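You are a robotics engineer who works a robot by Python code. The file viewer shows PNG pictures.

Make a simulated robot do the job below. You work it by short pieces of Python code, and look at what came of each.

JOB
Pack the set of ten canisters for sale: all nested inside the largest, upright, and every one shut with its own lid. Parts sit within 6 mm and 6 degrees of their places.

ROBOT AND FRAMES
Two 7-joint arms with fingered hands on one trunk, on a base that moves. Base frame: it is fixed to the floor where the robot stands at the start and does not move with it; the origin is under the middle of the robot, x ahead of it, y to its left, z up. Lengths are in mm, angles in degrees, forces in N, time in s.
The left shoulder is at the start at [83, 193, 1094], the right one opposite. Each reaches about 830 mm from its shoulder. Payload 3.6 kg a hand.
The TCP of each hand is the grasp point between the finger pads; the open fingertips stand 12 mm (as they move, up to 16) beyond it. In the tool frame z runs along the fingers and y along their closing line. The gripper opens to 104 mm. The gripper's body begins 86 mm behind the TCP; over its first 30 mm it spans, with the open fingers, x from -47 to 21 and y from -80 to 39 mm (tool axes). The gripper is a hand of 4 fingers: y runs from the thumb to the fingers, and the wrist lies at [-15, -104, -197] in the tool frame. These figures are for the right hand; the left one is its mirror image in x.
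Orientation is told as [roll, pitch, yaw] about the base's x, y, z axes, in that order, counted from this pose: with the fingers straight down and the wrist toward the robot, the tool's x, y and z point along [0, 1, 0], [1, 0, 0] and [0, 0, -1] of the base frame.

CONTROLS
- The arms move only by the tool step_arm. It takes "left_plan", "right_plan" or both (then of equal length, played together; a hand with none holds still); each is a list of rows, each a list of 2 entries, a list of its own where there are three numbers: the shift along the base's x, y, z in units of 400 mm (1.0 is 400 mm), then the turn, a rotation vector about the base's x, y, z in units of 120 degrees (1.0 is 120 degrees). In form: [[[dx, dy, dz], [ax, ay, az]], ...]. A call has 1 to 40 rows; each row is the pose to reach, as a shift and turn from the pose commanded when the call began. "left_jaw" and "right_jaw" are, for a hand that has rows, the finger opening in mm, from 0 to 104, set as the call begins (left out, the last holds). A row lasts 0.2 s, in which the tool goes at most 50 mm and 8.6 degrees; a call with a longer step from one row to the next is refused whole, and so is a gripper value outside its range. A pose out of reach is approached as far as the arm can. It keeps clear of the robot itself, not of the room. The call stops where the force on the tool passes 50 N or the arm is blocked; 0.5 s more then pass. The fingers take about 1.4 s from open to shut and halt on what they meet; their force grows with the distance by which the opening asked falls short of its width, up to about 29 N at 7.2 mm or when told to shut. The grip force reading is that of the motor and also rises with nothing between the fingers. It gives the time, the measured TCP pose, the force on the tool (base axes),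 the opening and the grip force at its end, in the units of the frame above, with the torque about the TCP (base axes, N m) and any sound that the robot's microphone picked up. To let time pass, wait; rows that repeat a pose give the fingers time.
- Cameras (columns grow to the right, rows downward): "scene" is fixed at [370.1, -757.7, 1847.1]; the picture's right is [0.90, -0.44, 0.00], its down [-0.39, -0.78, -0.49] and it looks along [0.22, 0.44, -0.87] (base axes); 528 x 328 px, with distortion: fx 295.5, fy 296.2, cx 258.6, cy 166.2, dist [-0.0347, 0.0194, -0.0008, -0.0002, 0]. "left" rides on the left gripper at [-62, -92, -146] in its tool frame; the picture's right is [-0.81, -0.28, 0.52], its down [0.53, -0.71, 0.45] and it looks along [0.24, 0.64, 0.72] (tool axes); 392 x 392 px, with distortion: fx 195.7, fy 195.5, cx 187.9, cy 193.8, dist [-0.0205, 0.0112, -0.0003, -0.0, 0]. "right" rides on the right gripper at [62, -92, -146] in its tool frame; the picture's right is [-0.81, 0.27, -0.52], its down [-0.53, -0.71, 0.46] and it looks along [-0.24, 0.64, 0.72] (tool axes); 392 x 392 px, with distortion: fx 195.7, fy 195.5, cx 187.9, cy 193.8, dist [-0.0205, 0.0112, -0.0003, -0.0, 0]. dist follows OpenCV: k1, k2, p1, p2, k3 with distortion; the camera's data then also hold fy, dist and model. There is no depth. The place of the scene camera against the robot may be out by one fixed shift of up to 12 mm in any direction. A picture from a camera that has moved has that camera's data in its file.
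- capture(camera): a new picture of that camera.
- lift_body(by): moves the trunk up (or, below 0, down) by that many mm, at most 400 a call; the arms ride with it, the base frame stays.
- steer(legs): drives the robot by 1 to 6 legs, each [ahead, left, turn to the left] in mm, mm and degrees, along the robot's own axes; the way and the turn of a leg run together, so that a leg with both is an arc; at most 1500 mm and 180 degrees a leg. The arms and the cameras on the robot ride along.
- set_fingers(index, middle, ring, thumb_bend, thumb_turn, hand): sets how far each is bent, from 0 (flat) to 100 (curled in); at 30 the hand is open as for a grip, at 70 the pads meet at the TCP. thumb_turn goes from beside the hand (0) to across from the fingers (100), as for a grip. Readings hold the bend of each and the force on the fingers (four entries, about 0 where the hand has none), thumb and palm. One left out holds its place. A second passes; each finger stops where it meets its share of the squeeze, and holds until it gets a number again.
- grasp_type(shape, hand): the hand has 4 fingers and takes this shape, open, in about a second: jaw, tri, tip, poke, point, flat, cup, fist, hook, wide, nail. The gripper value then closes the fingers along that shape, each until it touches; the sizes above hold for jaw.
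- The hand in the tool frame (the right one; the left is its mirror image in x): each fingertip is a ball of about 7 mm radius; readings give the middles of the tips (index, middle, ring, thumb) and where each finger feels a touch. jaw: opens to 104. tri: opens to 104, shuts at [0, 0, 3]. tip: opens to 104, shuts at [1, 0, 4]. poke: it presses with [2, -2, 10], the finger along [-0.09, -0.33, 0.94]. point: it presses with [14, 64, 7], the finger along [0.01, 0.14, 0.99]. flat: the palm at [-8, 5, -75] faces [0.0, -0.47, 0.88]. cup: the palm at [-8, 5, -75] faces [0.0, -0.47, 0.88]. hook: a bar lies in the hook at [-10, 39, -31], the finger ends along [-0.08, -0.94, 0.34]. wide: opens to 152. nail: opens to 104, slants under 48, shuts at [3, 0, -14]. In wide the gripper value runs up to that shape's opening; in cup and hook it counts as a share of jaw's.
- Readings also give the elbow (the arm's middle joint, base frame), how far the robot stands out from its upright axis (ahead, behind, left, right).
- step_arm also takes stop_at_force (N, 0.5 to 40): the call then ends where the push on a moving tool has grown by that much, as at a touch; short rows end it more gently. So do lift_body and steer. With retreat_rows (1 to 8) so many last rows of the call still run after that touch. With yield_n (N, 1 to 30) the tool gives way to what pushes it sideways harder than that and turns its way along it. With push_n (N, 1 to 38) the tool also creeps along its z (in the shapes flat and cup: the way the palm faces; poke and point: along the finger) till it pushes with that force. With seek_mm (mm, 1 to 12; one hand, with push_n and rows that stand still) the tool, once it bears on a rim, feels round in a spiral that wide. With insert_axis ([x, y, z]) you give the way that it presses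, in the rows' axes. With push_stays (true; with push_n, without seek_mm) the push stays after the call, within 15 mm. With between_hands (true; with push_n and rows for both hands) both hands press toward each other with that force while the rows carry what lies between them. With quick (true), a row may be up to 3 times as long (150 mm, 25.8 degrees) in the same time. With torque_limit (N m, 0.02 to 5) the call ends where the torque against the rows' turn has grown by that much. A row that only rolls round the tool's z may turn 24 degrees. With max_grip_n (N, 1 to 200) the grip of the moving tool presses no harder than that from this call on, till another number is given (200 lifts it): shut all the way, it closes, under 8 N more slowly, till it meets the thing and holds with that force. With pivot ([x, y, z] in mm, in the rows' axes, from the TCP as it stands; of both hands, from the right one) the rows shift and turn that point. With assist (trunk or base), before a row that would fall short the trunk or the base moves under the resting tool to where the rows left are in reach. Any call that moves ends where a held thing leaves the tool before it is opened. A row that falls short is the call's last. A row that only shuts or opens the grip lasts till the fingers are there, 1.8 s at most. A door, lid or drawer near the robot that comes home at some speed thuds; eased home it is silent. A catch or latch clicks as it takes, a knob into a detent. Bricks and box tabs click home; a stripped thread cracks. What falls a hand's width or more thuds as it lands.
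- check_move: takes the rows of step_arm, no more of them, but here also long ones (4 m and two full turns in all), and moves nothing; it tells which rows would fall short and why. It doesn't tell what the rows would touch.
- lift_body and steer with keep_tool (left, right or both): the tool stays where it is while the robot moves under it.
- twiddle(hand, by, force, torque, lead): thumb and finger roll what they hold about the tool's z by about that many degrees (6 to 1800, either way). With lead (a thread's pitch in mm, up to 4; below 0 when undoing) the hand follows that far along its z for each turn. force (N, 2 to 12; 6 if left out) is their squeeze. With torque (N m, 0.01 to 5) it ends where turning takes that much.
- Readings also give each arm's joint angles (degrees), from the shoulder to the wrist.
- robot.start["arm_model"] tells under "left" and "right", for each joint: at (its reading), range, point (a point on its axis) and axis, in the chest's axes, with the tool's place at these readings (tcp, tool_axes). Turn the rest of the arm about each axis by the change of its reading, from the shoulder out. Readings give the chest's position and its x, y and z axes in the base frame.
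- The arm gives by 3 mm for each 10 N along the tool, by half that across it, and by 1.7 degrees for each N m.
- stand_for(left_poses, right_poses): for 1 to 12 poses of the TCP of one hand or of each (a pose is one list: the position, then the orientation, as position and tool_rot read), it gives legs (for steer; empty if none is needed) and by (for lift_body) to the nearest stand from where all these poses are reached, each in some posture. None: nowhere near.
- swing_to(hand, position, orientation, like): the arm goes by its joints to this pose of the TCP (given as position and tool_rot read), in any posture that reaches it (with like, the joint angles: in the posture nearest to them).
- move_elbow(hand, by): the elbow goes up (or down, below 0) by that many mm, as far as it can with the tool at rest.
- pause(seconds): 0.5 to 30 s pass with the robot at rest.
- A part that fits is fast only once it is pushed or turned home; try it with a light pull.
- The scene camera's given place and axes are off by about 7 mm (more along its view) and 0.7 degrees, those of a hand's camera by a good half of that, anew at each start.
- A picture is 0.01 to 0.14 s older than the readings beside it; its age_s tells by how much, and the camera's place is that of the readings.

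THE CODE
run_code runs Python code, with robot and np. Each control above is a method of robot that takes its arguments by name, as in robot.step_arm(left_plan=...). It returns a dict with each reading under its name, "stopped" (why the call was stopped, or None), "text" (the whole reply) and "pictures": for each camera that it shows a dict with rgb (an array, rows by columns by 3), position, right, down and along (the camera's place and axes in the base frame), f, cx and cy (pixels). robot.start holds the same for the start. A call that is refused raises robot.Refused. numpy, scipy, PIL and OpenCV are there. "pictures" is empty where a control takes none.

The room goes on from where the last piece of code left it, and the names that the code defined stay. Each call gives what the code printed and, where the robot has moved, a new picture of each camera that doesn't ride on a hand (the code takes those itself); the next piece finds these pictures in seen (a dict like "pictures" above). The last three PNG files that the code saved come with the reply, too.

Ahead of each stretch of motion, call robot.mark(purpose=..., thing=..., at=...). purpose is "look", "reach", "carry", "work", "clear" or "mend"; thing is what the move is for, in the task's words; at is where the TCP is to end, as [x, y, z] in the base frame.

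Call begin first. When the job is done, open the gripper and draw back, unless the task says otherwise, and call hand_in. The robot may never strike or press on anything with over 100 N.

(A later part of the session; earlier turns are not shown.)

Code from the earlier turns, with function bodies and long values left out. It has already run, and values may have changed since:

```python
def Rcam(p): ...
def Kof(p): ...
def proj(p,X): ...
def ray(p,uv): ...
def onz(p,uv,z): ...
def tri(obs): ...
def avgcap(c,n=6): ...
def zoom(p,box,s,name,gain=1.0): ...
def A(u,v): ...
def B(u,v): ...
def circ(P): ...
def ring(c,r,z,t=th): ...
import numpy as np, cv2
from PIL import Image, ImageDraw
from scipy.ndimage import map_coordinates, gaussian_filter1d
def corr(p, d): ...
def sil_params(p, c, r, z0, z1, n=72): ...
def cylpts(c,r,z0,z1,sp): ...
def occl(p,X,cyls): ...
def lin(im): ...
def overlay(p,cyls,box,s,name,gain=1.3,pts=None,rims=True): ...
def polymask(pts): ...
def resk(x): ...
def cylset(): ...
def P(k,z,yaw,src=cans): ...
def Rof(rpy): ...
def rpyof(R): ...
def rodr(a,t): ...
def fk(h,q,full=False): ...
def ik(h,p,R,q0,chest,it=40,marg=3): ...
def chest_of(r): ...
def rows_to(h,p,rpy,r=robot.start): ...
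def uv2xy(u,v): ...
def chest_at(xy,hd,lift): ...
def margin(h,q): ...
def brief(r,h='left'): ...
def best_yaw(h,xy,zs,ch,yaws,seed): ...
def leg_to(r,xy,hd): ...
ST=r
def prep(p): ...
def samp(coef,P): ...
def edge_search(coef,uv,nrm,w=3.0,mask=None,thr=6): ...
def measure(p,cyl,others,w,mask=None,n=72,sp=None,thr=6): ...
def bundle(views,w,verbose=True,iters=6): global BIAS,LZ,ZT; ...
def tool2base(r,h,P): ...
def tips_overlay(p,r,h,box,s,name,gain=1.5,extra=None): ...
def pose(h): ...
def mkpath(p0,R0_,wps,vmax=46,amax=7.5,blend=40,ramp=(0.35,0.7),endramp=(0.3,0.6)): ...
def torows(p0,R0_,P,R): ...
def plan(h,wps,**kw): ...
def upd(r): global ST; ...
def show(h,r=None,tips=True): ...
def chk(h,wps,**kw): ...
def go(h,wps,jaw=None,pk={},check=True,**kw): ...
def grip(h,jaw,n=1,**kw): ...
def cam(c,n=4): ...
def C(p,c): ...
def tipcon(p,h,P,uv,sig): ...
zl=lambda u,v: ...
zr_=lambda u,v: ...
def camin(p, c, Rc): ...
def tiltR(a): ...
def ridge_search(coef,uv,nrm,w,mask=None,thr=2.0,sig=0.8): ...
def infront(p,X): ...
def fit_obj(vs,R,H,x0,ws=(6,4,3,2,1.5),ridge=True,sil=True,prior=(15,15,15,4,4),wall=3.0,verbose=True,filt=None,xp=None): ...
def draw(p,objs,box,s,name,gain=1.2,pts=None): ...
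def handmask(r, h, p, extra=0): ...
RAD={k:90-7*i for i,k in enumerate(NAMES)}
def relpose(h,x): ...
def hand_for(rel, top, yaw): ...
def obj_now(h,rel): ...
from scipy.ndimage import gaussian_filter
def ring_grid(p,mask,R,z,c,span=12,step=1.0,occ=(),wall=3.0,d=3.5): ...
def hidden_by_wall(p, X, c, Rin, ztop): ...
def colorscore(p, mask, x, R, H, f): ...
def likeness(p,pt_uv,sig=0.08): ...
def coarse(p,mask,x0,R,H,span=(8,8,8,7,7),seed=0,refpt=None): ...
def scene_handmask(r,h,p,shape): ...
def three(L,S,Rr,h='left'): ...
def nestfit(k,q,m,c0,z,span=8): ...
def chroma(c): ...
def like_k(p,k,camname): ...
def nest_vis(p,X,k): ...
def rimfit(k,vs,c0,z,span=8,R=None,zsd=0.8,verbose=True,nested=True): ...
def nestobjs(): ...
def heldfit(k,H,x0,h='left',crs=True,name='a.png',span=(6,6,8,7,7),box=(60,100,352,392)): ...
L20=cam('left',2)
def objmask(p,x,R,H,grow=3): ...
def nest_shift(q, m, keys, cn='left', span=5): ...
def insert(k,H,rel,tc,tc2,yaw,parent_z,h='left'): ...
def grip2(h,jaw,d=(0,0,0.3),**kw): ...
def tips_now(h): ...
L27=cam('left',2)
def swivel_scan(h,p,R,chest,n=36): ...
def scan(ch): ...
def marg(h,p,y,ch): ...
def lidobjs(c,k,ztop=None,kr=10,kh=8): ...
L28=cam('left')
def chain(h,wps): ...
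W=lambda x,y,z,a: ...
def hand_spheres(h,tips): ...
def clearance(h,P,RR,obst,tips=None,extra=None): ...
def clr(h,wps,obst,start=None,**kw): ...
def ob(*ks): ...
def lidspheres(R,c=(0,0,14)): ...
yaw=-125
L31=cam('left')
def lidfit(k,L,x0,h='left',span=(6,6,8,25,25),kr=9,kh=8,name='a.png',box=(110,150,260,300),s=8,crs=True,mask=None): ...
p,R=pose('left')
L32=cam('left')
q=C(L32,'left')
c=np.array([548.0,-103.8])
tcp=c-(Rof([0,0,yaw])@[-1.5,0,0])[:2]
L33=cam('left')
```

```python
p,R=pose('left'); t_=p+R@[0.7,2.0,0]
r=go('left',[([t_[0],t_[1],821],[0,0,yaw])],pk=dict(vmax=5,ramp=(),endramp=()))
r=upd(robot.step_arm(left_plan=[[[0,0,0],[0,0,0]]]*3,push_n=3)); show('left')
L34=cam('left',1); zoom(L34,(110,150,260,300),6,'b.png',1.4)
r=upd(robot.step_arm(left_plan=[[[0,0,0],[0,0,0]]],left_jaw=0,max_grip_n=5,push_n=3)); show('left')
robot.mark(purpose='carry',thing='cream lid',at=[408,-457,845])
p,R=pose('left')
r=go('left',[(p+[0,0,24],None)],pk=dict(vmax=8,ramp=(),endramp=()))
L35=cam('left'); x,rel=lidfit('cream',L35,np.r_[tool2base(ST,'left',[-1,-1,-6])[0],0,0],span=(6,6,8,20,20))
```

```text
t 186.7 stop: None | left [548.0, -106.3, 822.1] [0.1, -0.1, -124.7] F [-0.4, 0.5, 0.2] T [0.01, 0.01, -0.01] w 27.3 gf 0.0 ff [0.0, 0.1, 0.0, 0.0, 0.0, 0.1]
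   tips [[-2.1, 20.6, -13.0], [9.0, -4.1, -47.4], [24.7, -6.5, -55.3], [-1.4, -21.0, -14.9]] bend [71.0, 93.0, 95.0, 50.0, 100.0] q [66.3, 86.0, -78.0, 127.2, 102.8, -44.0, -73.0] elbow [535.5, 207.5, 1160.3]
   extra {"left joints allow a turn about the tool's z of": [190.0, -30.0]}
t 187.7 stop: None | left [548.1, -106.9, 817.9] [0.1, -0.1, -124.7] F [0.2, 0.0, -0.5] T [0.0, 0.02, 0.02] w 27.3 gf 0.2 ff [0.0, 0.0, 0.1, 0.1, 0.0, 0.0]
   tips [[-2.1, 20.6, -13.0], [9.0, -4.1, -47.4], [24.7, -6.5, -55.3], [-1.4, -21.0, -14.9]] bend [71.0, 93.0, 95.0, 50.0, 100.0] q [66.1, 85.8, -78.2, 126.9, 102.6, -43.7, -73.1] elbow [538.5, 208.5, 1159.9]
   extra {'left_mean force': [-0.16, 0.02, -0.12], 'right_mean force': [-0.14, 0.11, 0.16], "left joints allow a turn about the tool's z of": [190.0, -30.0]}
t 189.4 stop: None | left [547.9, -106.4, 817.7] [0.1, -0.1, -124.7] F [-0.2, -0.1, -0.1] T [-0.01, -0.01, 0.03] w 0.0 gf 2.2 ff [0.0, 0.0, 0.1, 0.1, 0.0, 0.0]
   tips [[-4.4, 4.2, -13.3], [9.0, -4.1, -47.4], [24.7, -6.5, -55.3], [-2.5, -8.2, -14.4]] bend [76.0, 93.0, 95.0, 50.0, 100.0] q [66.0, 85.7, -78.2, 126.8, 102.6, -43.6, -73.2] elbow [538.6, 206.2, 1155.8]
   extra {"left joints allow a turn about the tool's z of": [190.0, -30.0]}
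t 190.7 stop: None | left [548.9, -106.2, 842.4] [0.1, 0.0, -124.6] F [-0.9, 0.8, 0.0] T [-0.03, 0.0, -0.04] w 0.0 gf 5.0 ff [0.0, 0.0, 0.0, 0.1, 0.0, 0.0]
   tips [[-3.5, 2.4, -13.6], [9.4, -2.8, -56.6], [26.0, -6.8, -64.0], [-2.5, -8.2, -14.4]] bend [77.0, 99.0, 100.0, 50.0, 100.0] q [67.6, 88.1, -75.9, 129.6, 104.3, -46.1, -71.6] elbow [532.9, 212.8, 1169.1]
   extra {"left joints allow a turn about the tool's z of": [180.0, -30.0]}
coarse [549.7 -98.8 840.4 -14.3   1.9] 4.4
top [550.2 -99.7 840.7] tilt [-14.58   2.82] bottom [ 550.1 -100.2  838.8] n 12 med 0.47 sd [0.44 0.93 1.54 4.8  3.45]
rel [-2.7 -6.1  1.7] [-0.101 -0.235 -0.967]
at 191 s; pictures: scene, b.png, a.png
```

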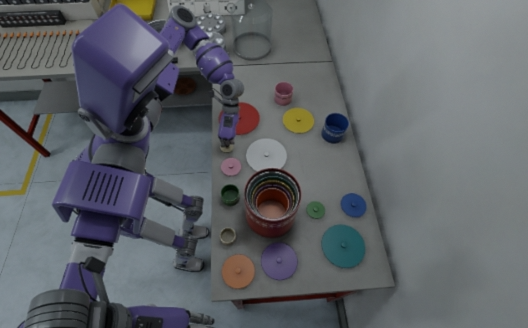

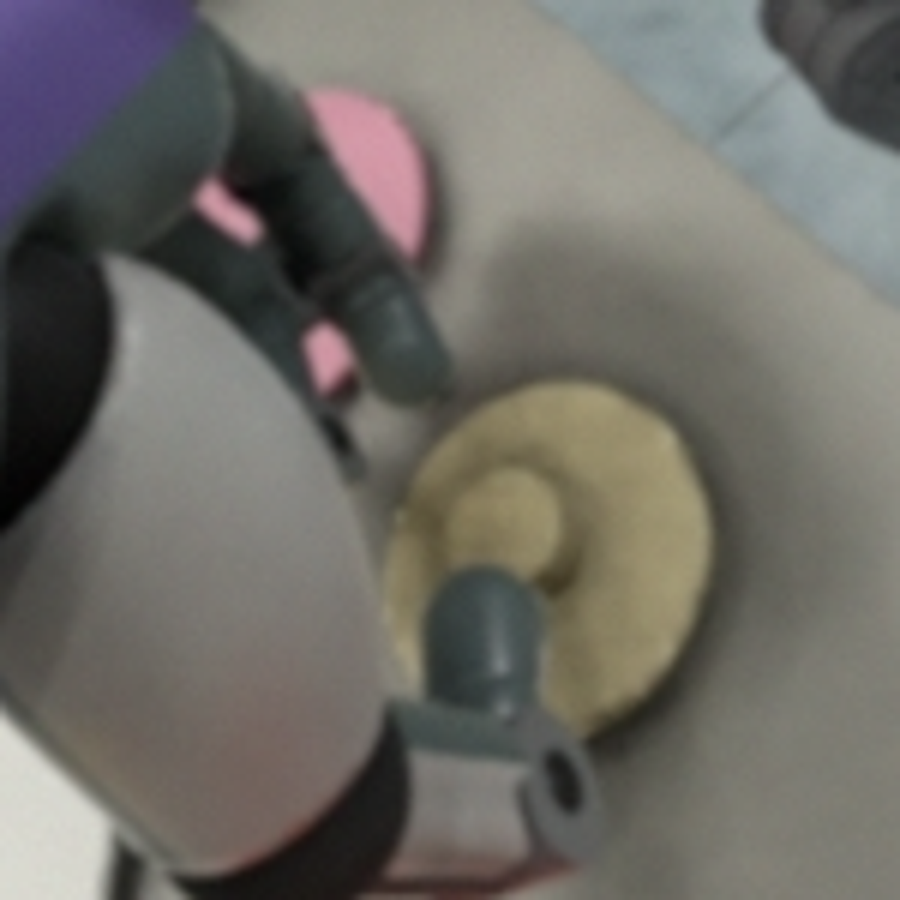

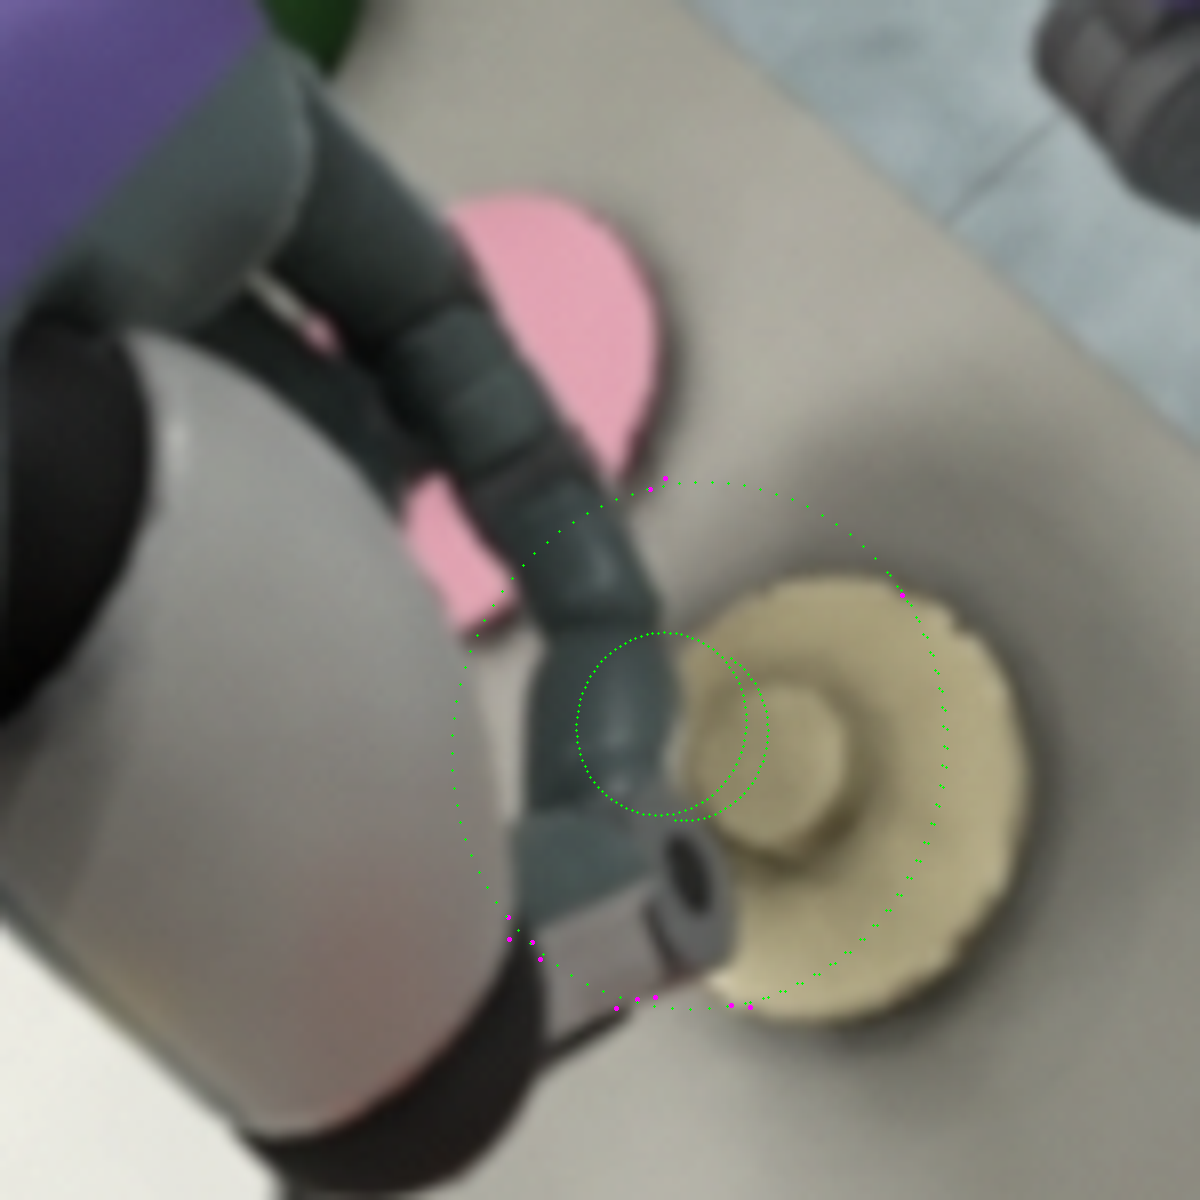

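```python
robot.mark(purpose='mend',thing='cream lid',at=[548,-106,802])
t_=np.array([548.0,-105.6])
r=go('left',[([t_[0],t_[1],807],[0,0,yaw])],jaw=28,pk=dict(vmax=9,ramp=(0.4,0.7),endramp=(0.5,)))
r=go('left',[([t_[0],t_[1],797],[0,0,yaw])],pk=dict(vmax=2,ramp=(),endramp=()),stop_at_force=2)
L34=cam('left',2); zoom(L34,(110,150,260,300),7,'b.png',1.4)
```

```text
t 192.2 stop: None | left [547.4, -106.4, 806.7] [-0.1, 0.0, -125.3] F [0.1, 0.1, 0.1] T [-0.01, 0.0, -0.01] w 27.6 gf 0.2 ff [0.1, 0.1, 0.0, 0.1, 0.0, 0.0]
   tips [[-1.3, 21.4, -13.8], [8.4, -3.6, -46.5], [25.1, -6.4, -54.4], [-1.7, -21.6, -15.0]] bend [71.0, 93.0, 95.0, 50.0, 100.0] q [64.3, 84.5, -78.0, 125.4, 102.1, -43.1, -74.4] elbow [541.6, 203.8, 1151.0]
   extra {"left joints allow a turn about the tool's z of": [200.0, -30.0]}
t 193.7 stop: stopped in row 5 (left hand): the force on the tool changed by as much as was asked; the commanded pose now lies on the row's line, as far along as the tool got | left [547.8, -105.1, 800.9] [0.0, 0.0, -125.3] F [-0.7, -0.4, 1.8] T [-0.02, 0.0, -0.01] w 27.2 gf 0.2 ff [1.7, 0.0, 0.0, 0.1, 0.0, 0.1]
   tips [[-1.3, 21.4, -13.8], [8.4, -3.6, -46.5], [25.1, -6.4, -54.4], [-1.7, -21.6, -15.0]] bend [71.0, 93.0, 95.0, 50.0, 100.0] q [63.8, 83.9, -78.1, 124.5, 102.0, -42.7, -75.0] elbow [541.0, 205.2, 1151.5]
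   extra {'left_touch': [[-6.5, 17.1, -6.9], None, None, None], "left joints allow a turn about the tool's z of": [200.0, -30.0], 'stopped in row 5 (left hand)': "the force on the tool changed by as much as was asked; the commanded pose now lies on the row's line, as far along as the tool got"}
at 194 s; pictures: scene, b.png
```

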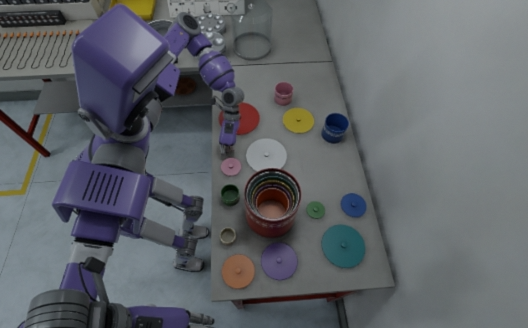

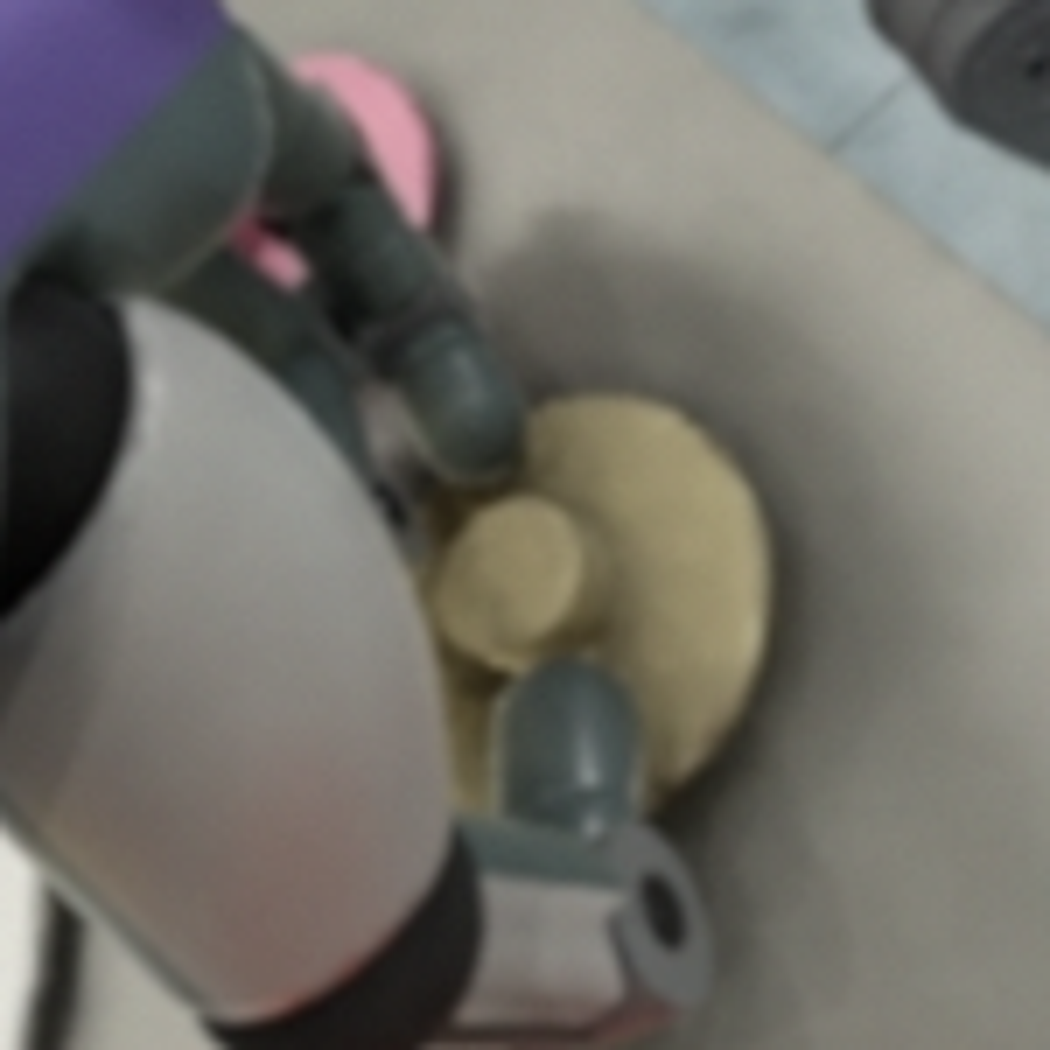

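```python
r=upd(robot.step_arm(left_plan=[[[0,0,0],[0,0,0]]],left_jaw=0,max_grip_n=5,push_n=3)); show('left')
if r['left_width']>8:
    robot.mark(purpose='carry',thing='cream lid',at=[408,-457,830])
    p,R=pose('left')
    r=go('left',[(p+[0,0,24],None)],pk=dict(vmax=8,ramp=(),endramp=()))
L35=cam('left'); x,rel=lidfit('cream',L35,np.r_[tool2base(ST,'left',[-1,-1,-6])[0],0,0],span=(6,6,8,20,20))
```

```text
t 195.4 stop: None | left [549.2, -106.3, 799.8] [0.0, -0.1, -125.3] F [1.0, 1.4, 3.6] T [-0.03, 0.08, -0.01] w 15.5 gf 5.2 ff [6.3, 0.0, 0.1, 0.0, 5.4, 0.0]
   tips [[-2.9, 12.5, -14.8], [7.4, -4.2, -53.8], [24.6, -7.0, -62.5], [-1.7, -17.5, -14.9]] bend [74.0, 98.0, 100.0, 50.0, 100.0] q [63.7, 83.8, -78.1, 124.3, 102.2, -42.6, -75.3] elbow [539.4, 202.8, 1149.7]
   extra {'left_touch': [[-4.2, 10.9, -11.9], None, None, [-2.3, -12.4, -14.7]], "left joints allow a turn about the tool's z of": [200.0, -30.0]}
t 196.7 stop: None | left [547.7, -106.6, 823.1] [0.0, 0.0, -125.3] F [-0.6, 0.6, -0.1] T [-0.01, 0.0, 0.01] w 14.5 gf 5.3 ff [5.1, 0.0, 0.0, 0.0, 5.3, 0.0]
   tips [[-3.6, 13.0, -14.5], [8.0, -3.0, -56.6], [24.6, -5.0, -64.3], [-3.7, -16.7, -15.3]] bend [74.0, 100.0, 100.0, 50.0, 100.0] q [65.0, 86.1, -76.2, 127.4, 103.0, -44.7, -73.2] elbow [539.0, 208.4, 1159.3]
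   extra {'left_touch': [[-3.3, 8.1, -13.3], None, None, [-2.7, -10.8, -14.8]], "left joints allow a turn about the tool's z of": [190.0, -30.0]}
coarse [ 544.2 -106.7  821.1   -1.4   12.4] 22.7
top [ 545.2 -107.2  822.9] tilt [3.51 9.1 ] bottom [ 544.9 -107.1  820.9] n 37 med 0.23 sd [0.45 1.15 2.35 1.94 2.81]
rel [-1.7  2.   0.2] [ 0.164 -0.042 -0.986]
at 197 s; pictures: scene, a.png
```

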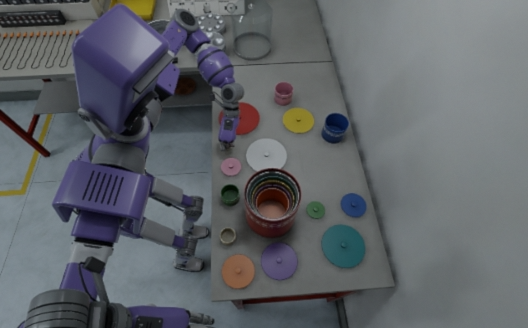

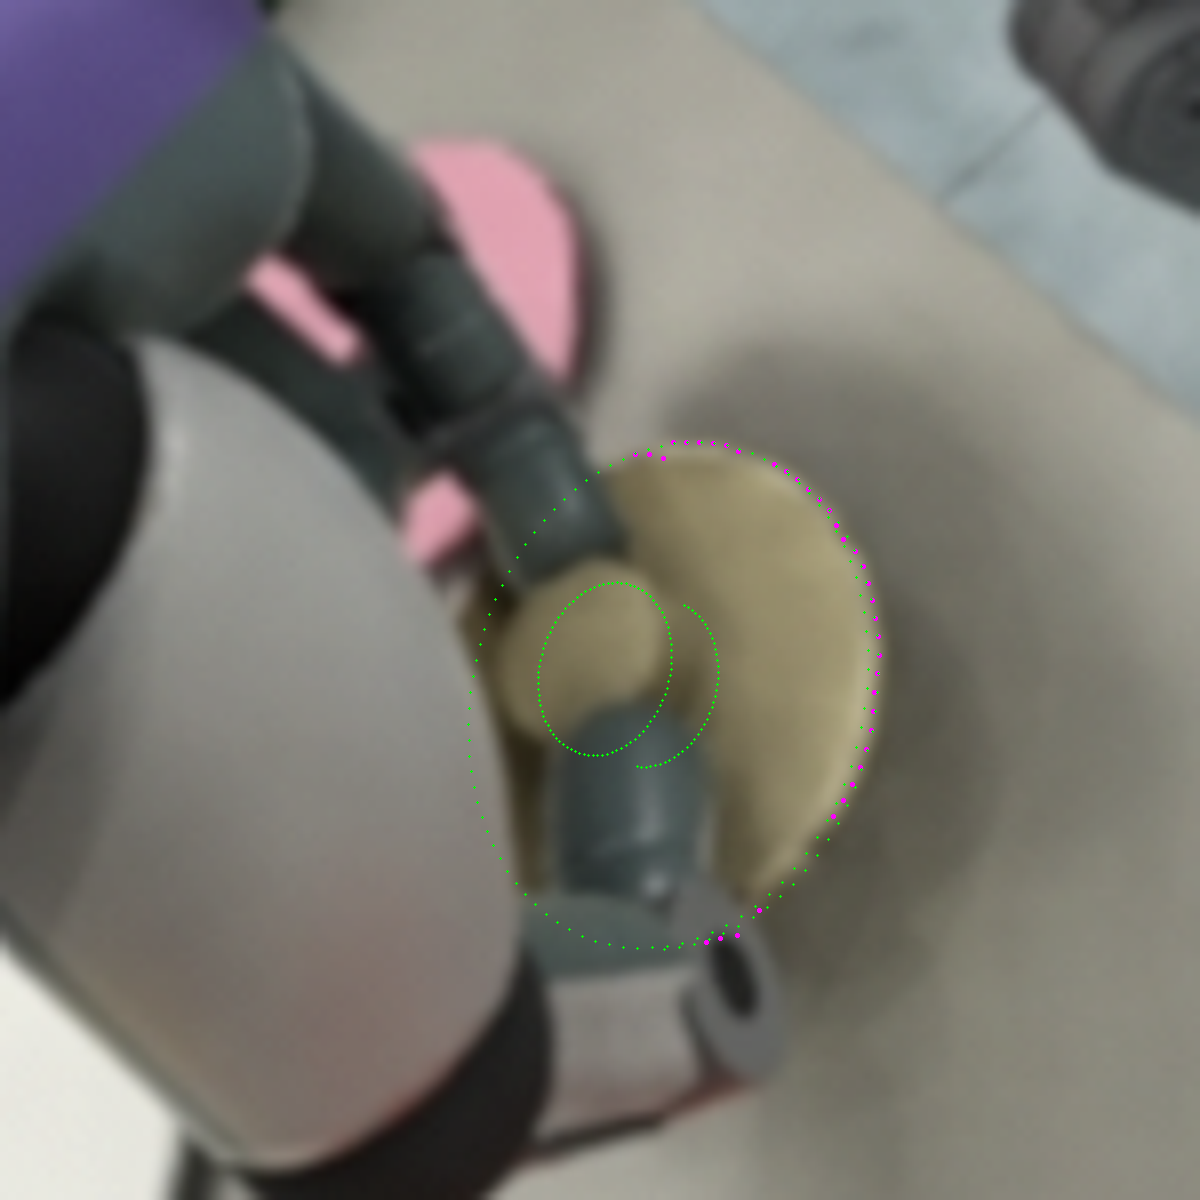

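```python
lib10=r'''
def nailmask(r,h,p):
    m=np.zeros((392,392),np.uint8)
    body=[(0,160),(65,150),(110,136),(138,138),(152,152),(152,178),(135,195),(112,200),(108,255),(75,305),(15,358),(0,385)] if h=='left' else [(222,150),(240,128),(300,138),(340,140),(392,140),(392,392),(355,392),(325,295),(275,260),(255,225),(250,180),(225,172)]
    cv2.fillPoly(m,[np.array(body,np.int32)],1); sx=1 if h=='left' else -1; T=np.array(r[h+'_fingertips'])
    def cap(a,b,ra,rb):
        for f in np.linspace(0,1,14):
            X=tool2base(r,h,np.array(a,float)*(1-f)+np.array(b,float)*f)[0]; u=proj(p,X)[0]; z=(X-p['position'])@p['along']
            cv2.circle(m,(int(round(u[0])),int(round(u[1]))),int((ra*(1-f)+rb*f)*p['f']/z+0.5),1,-1)
    cap(T[0],T[0]+[-2*sx,30,-14],7.5,10); cap(T[0]+[-2*sx,30,-14],[-10*sx,26,-72],11,13)
    cap(T[1],[12*sx,30,-50],9,13)
    ip=T[3]+[0,-24,-14]; cap(T[3],ip,7.5,12.5); cap(ip,[0,-38,-58],12.5,15); cap([0,-36,-62],[-2*sx,-20,-88],16,17)
    return m>0
def lidfit2(k,L,x0,h='left',prior=(1.5,1.5,1.5,8,8),kr=9,kh=8,ws=(6,4,2.5,1.8),name='a.png',box=None,s=None,mask=None,others=(),knob=True,xp=None,verbose=True,gain=1.4):
    q=C(L,h); m=nailmask(L['state'],h,q) if mask is None else mask; R=RAD[k]; prior=np.array(prior,float); x=np.array(x0,float); xp=np.array(x0 if xp is None else xp,float)
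    vs=[(q,m)]+list(others); t=np.linspace(0,2*np.pi,48,endpoint=False)
    for w in ws:
        obs=[]
        for vi,(p,mm) in enumerate(vs):
            qq=camin(p,x[:3],tiltR(x[3:]))
            o=measure(qq,(np.zeros(2),R,-1.5,0),[],w,mm,n=120,thr=3)
            if o is not None: obs.append((p,cylpts(np.zeros(2),R,-1.5,0,o[0]),o[1],o[2],vi))
            if knob and vi==0:
                o=measure(qq,(np.zeros(2),kr,kh-0.01,kh),[],min(w,3),mm,sp=np.c_[t,np.ones(48),np.zeros(48)],thr=2)
                if o is not None: obs.append((p,cylpts(np.zeros(2),kr,kh-0.01,kh,o[0]),o[1],o[2],vi))
        raw=lambda x:np.concatenate([((proj(p,Xl@tiltR(x[3:]).T+x[:3])-e)*nrm).sum(1)-0.1 for p,Xl,e,nrm,vi in obs])
        for it in range(6):
            r=raw(x); J=np.stack([(raw(x+np.eye(5)[j]*0.01)-r)/0.01 for j in range(5)],1); wt=1.5/(1+(r/max(0.35,0.2*w))**2)
            Hh=J.T@(J*wt[:,None])+np.diag(1/prior**2); x=x-np.linalg.solve(Hh,J.T@(wt*r)+(x-xp)/prior**2)
    r=raw(x); pts=np.concatenate([o[2] for o in obs if o[4]==0]); Rc=tiltR(x[3:])
    if name:
        if box is None:
            uv=proj(q,ring(x[:2],R+14,x[2])); lo=np.clip(uv.min(0),0,392).astype(int); hi=np.clip(uv.max(0),0,392).astype(int); box=(lo[0],lo[1],hi[0],hi[1]); s=max(3,int(1000/max(hi-lo)))
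        draw(q,[(x,R,1.5),(np.r_[x[:3]+Rc@[0,0,kh],x[3:]],kr,kh)],box,s,name,pts=pts,gain=gain)
    st=L['state']; p=np.array(st[h+'_position']); Rt=Rof(st[h+'_tool_rot']); rel=(Rt.T@(x[:3]-p),Rt.T@Rc@[0,0,1.])
    if verbose: print(k,'lid',x.round(1),'n',len(r),'med',np.median(np.abs(r)).round(2),'sd',np.sqrt(np.diag(np.linalg.inv(Hh))).round(2),'rel',rel[0].round(1),rel[1].round(3))
    return x,rel
'''
open('lib10.py','w').write(lib10); exec(lib10)
for kr,kh in((9,8),(9.5,9),(10,8)):
    x,rel=lidfit2('cream',L35,np.r_[tool2base(ST,'left',[-3,-1.3,-7.2])[0],0,0],kr=kr,kh=kh,name='a.png' if kr==9.5 else None)
q=C(L35,'left'); m=nailmask(ST,'left',q); im=L35['rgb'].copy(); im[m]=im[m]//2+np.array([60,0,0],np.uint8); Image.fromarray(im).crop((110,150,260,300)).resize((750,750)).save('b.png')
```

```text
cream lid [ 5.465e+02 -1.031e+02  8.317e+02  3.600e+00 -5.000e-01] n 84 med 0.3 sd [0.18 0.6  0.91 0.77 1.1 ] rel [-3.  -2.2 -8.6] [ 0.029  0.056 -0.998]
cream lid [ 5.463e+02 -1.035e+02  8.312e+02  3.400e+00 -8.000e-01] n 85 med 0.22 sd [0.17 0.57 0.83 0.74 1.01] rel [-2.9 -1.7 -8.1] [ 0.023  0.056 -0.998]
cream lid [ 546.3 -103.7  830.6    2.8   -0. ] n 80 med 0.35 sd [0.22 0.7  1.05 0.88 1.21] rel [-2.8 -1.5 -7.5] [ 0.028  0.041 -0.999]
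at 197 s; pictures: a.png, b.png
```

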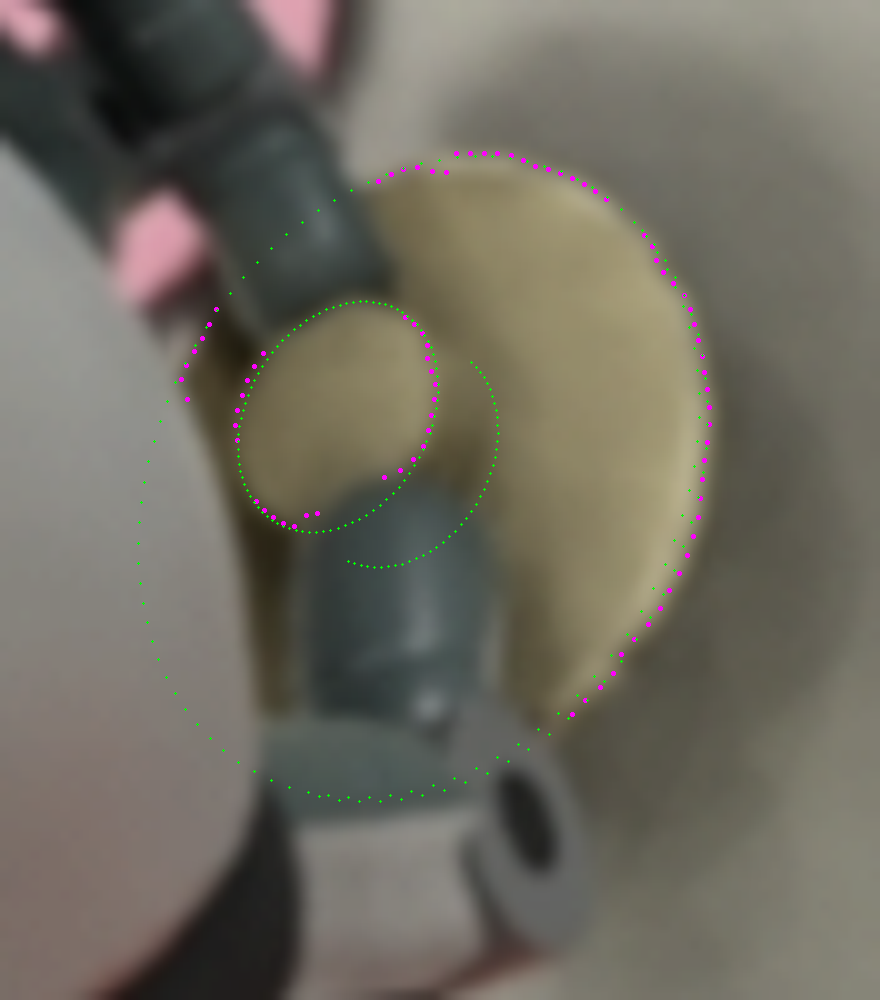

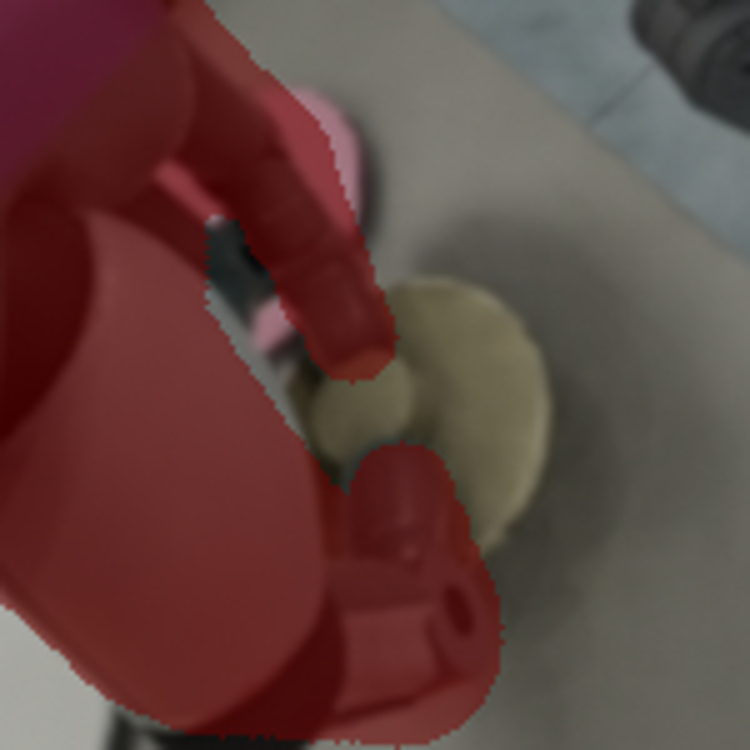

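```python
x,rel=lidfit2('cream',L35,np.r_[tool2base(ST,'left',[-3,-1.3,-7.2])[0],0,0],kr=9.2,kh=9,name=None)
for L in(L20,L27,L28):
    xx,_=fit_obj([(C(L,'left'),None,[],-0.1)],27,35,np.r_[408,-457.6,834.5,0,0],ws=(4,3,2,1.5),prior=(5,5,2,.2,.2),wall=2.6)
cc=np.array([408.3,-457.3]); zc=834.6
pt,Rt=hand_for(rel,[cc[0],cc[1],zc+8+10],-100)
wps=[([535,-160,880],[0,0,-128],40),([480,-305,885],[0,0,-130],60),([425,-400,880],[0,0,-115],40),(pt+[0,3,18],Rt,14),(pt,Rt)]
clr('left',wps,ob('red','green'),extra=lidspheres(27,(-3,-2,-4)))
r=go('left',wps,pk=dict(vmax=36))
L36=cam('left'); x,rel=lidfit2('cream',L36,obj_now('left',rel),kr=9.2,kh=9,ws=(3,2,1.6),name=None)
q=C(L36,'left'); mm=nailmask(ST,'left',q)|objmask(q,x,27,3,grow=1)
xc,_=fit_obj([(q,mm,[],-0.1)],27,35,np.r_[cc,zc,0,0],ws=(3,2,1.5),prior=(5,5,.5,.1,.1),wall=2.6)
draw(q,[(x,27,1.5),(xc,27,35)],(130,180,260,310),9,'a.png',pts=fit_obj.pts[0],gain=1.4)
R36=cam('right',2); zoom(R36,(0,140,100,260),8,'b.png',1.4)
```

```text
cream lid [ 5.464e+02 -1.034e+02  8.312e+02  3.200e+00 -8.000e-01] n 88 med 0.18 sd [0.16 0.53 0.77 0.72 1.01] rel [-3.  -1.9 -8.1] [ 0.02   0.053 -0.998]
top [ 408.  -455.5  833.6] tilt [-0.03  0.12] bottom [ 408.  -455.5  798.6] n 75 med 0.15 sd [0.44 0.74 1.53 0.2  0.19]
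top [ 408.6 -456.3  834.6] tilt [-0.11  0.19] bottom [ 408.4 -456.4  799.6] n 125 med 0.21 sd [0.27 0.35 0.66 0.19 0.19]
top [ 407.8 -455.   837.4] tilt [-0.05  0.04] bottom [ 407.8 -455.   802.4] n 154 med 0.14 sd [0.31 0.28 1.12 0.19 0.2 ]
clearance {'red': (18.2, 30, [25.0, -7.0, -98.0]), 'green': (30.3, 31, [-3.0, -25.0, -4.0])}
t 200.0 stop: None | left [411.4, -456.9, 844.7] [1.1, -3.0, -99.9] F [-0.7, -0.1, 0.5] T [0.01, 0.03, -0.03] w 14.5 gf 5.0 ff [4.4, 0.1, 0.1, 0.0, 4.6, 0.1]
   tips [[-3.6, 13.0, -14.5], [8.0, -3.0, -56.6], [24.6, -5.0, -64.3], [-3.7, -16.7, -15.3]] bend [74.0, 100.0, 100.0, 50.0, 100.0] q [69.4, 16.4, -79.4, 119.5, 32.3, -69.3, 22.2] elbow [574.2, -93.9, 973.6]
   extra {'left_touch': [[-3.0, 7.4, -14.0], None, None, [-2.5, -10.2, -15.4]], "left joints allow a turn about the tool's z of": [210.0, -90.0]}
cream lid [ 4.085e+02 -4.533e+02  8.530e+02 -7.000e-01 -4.000e-01] n 87 med 0.2 sd [0.22 0.61 0.84 0.9  1.02] rel [-3.3 -2.6 -8.5] [ 0.01   0.042 -0.999]
top [ 407.1 -455.5  834.7] tilt [ 0. -0.] bottom [ 407.1 -455.5  799.7] n 43 med 0.15 sd [0.19 0.27 0.49 0.1  0.1 ]
at 200 s; pictures: scene, a.png, b.png
```

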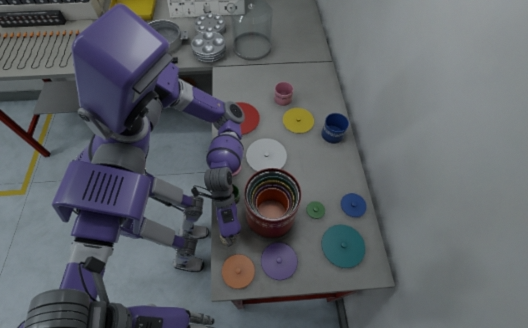

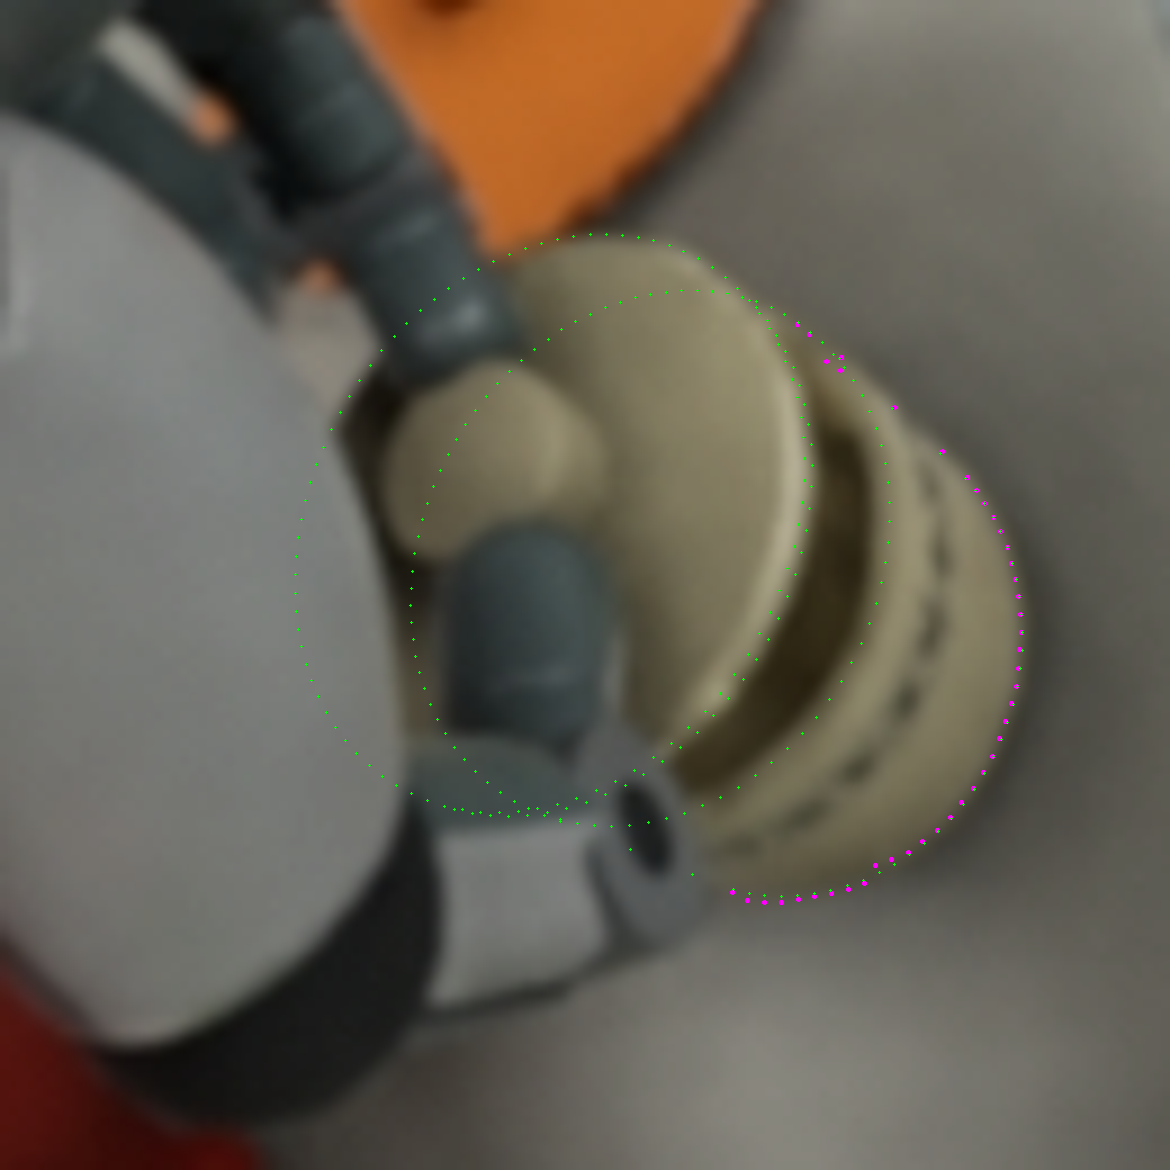

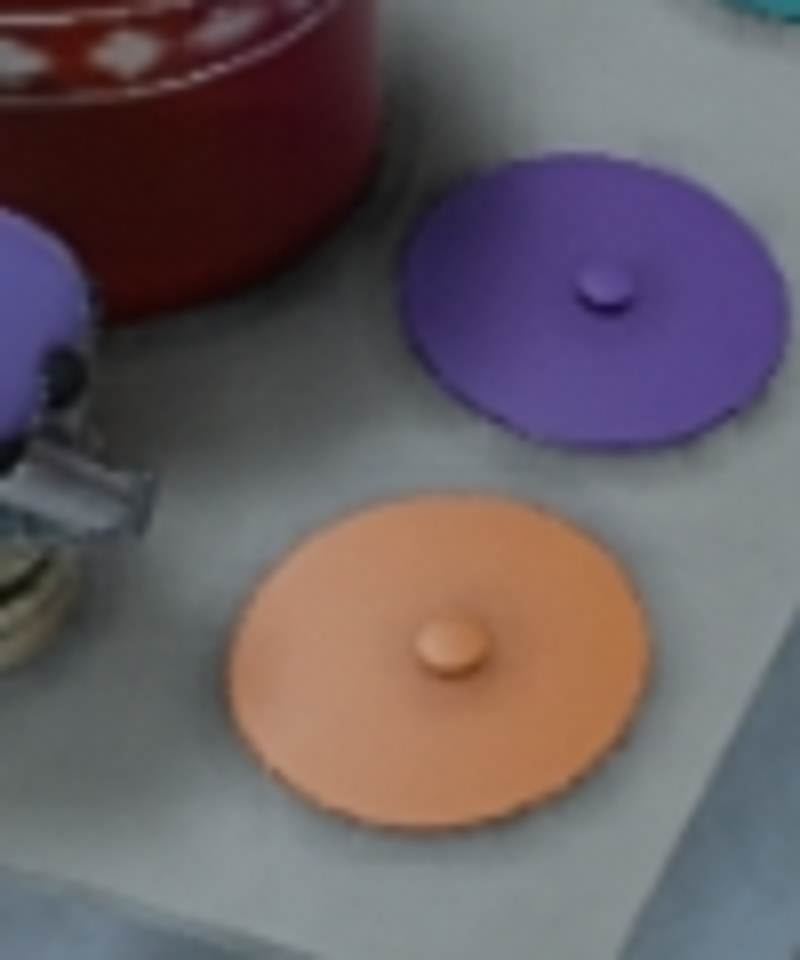

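```python
import inspect
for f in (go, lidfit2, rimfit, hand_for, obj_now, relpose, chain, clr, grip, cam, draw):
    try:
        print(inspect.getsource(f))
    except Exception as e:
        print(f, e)
show('left')
print(rel)
```

```text
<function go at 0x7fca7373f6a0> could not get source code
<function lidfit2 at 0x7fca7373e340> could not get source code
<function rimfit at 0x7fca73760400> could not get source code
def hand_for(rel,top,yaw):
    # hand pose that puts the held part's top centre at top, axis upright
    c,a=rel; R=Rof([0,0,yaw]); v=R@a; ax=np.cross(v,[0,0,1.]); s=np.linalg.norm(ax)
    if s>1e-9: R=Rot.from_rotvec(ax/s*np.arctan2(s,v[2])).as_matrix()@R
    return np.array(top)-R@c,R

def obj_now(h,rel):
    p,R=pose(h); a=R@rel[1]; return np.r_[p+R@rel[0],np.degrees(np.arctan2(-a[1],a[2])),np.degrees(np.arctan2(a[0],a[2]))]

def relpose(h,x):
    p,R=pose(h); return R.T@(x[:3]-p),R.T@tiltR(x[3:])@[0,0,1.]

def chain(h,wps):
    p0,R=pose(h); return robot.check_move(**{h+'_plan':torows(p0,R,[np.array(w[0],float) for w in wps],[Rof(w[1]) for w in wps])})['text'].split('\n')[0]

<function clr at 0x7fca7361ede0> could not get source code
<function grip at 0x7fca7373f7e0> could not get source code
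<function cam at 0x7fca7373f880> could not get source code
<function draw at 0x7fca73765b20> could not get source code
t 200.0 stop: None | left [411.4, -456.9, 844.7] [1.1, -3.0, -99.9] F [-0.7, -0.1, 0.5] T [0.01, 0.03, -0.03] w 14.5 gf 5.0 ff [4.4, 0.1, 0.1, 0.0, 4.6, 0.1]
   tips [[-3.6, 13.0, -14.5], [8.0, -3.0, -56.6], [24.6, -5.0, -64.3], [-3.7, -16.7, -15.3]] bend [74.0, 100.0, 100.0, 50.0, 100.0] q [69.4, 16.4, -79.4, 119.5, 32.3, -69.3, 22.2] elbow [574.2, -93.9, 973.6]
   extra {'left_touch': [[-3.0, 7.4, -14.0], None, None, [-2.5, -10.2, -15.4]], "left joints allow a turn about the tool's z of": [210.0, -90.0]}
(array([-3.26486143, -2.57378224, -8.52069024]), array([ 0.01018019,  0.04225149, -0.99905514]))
at 200 s; pictures: none, as the robot has not moved
```

```python
L=cam('left',6); q=C(L,'left'); m=nailmask(L['state'],'left',q)
x,rel=lidfit2('cream',L,obj_now('left',rel),name='a.png',ws=(3,2.5,1.8))
zoom(L,(0,0,392,392),3,'b.png',1.3)
print(xc)
draw(q,[(x,27,2),(np.r_[xc[:3],0,0],27,35)],(100,120,280,320),6,'c.png',gain=1.3)
```

```text
cream lid [ 4.085e+02 -4.529e+02  8.535e+02 -4.000e-01  1.000e-01] n 81 med 0.18 sd [0.23 0.67 0.92 0.95 1.05] rel [-3.4 -3.  -9.1] [ 0.019  0.045 -0.999]
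[ 4.07146163e+02 -4.55527855e+02  8.34676865e+02  2.37956603e-03
 -2.00828349e-03]
at 200 s; pictures: a.png, b.png, c.png
```

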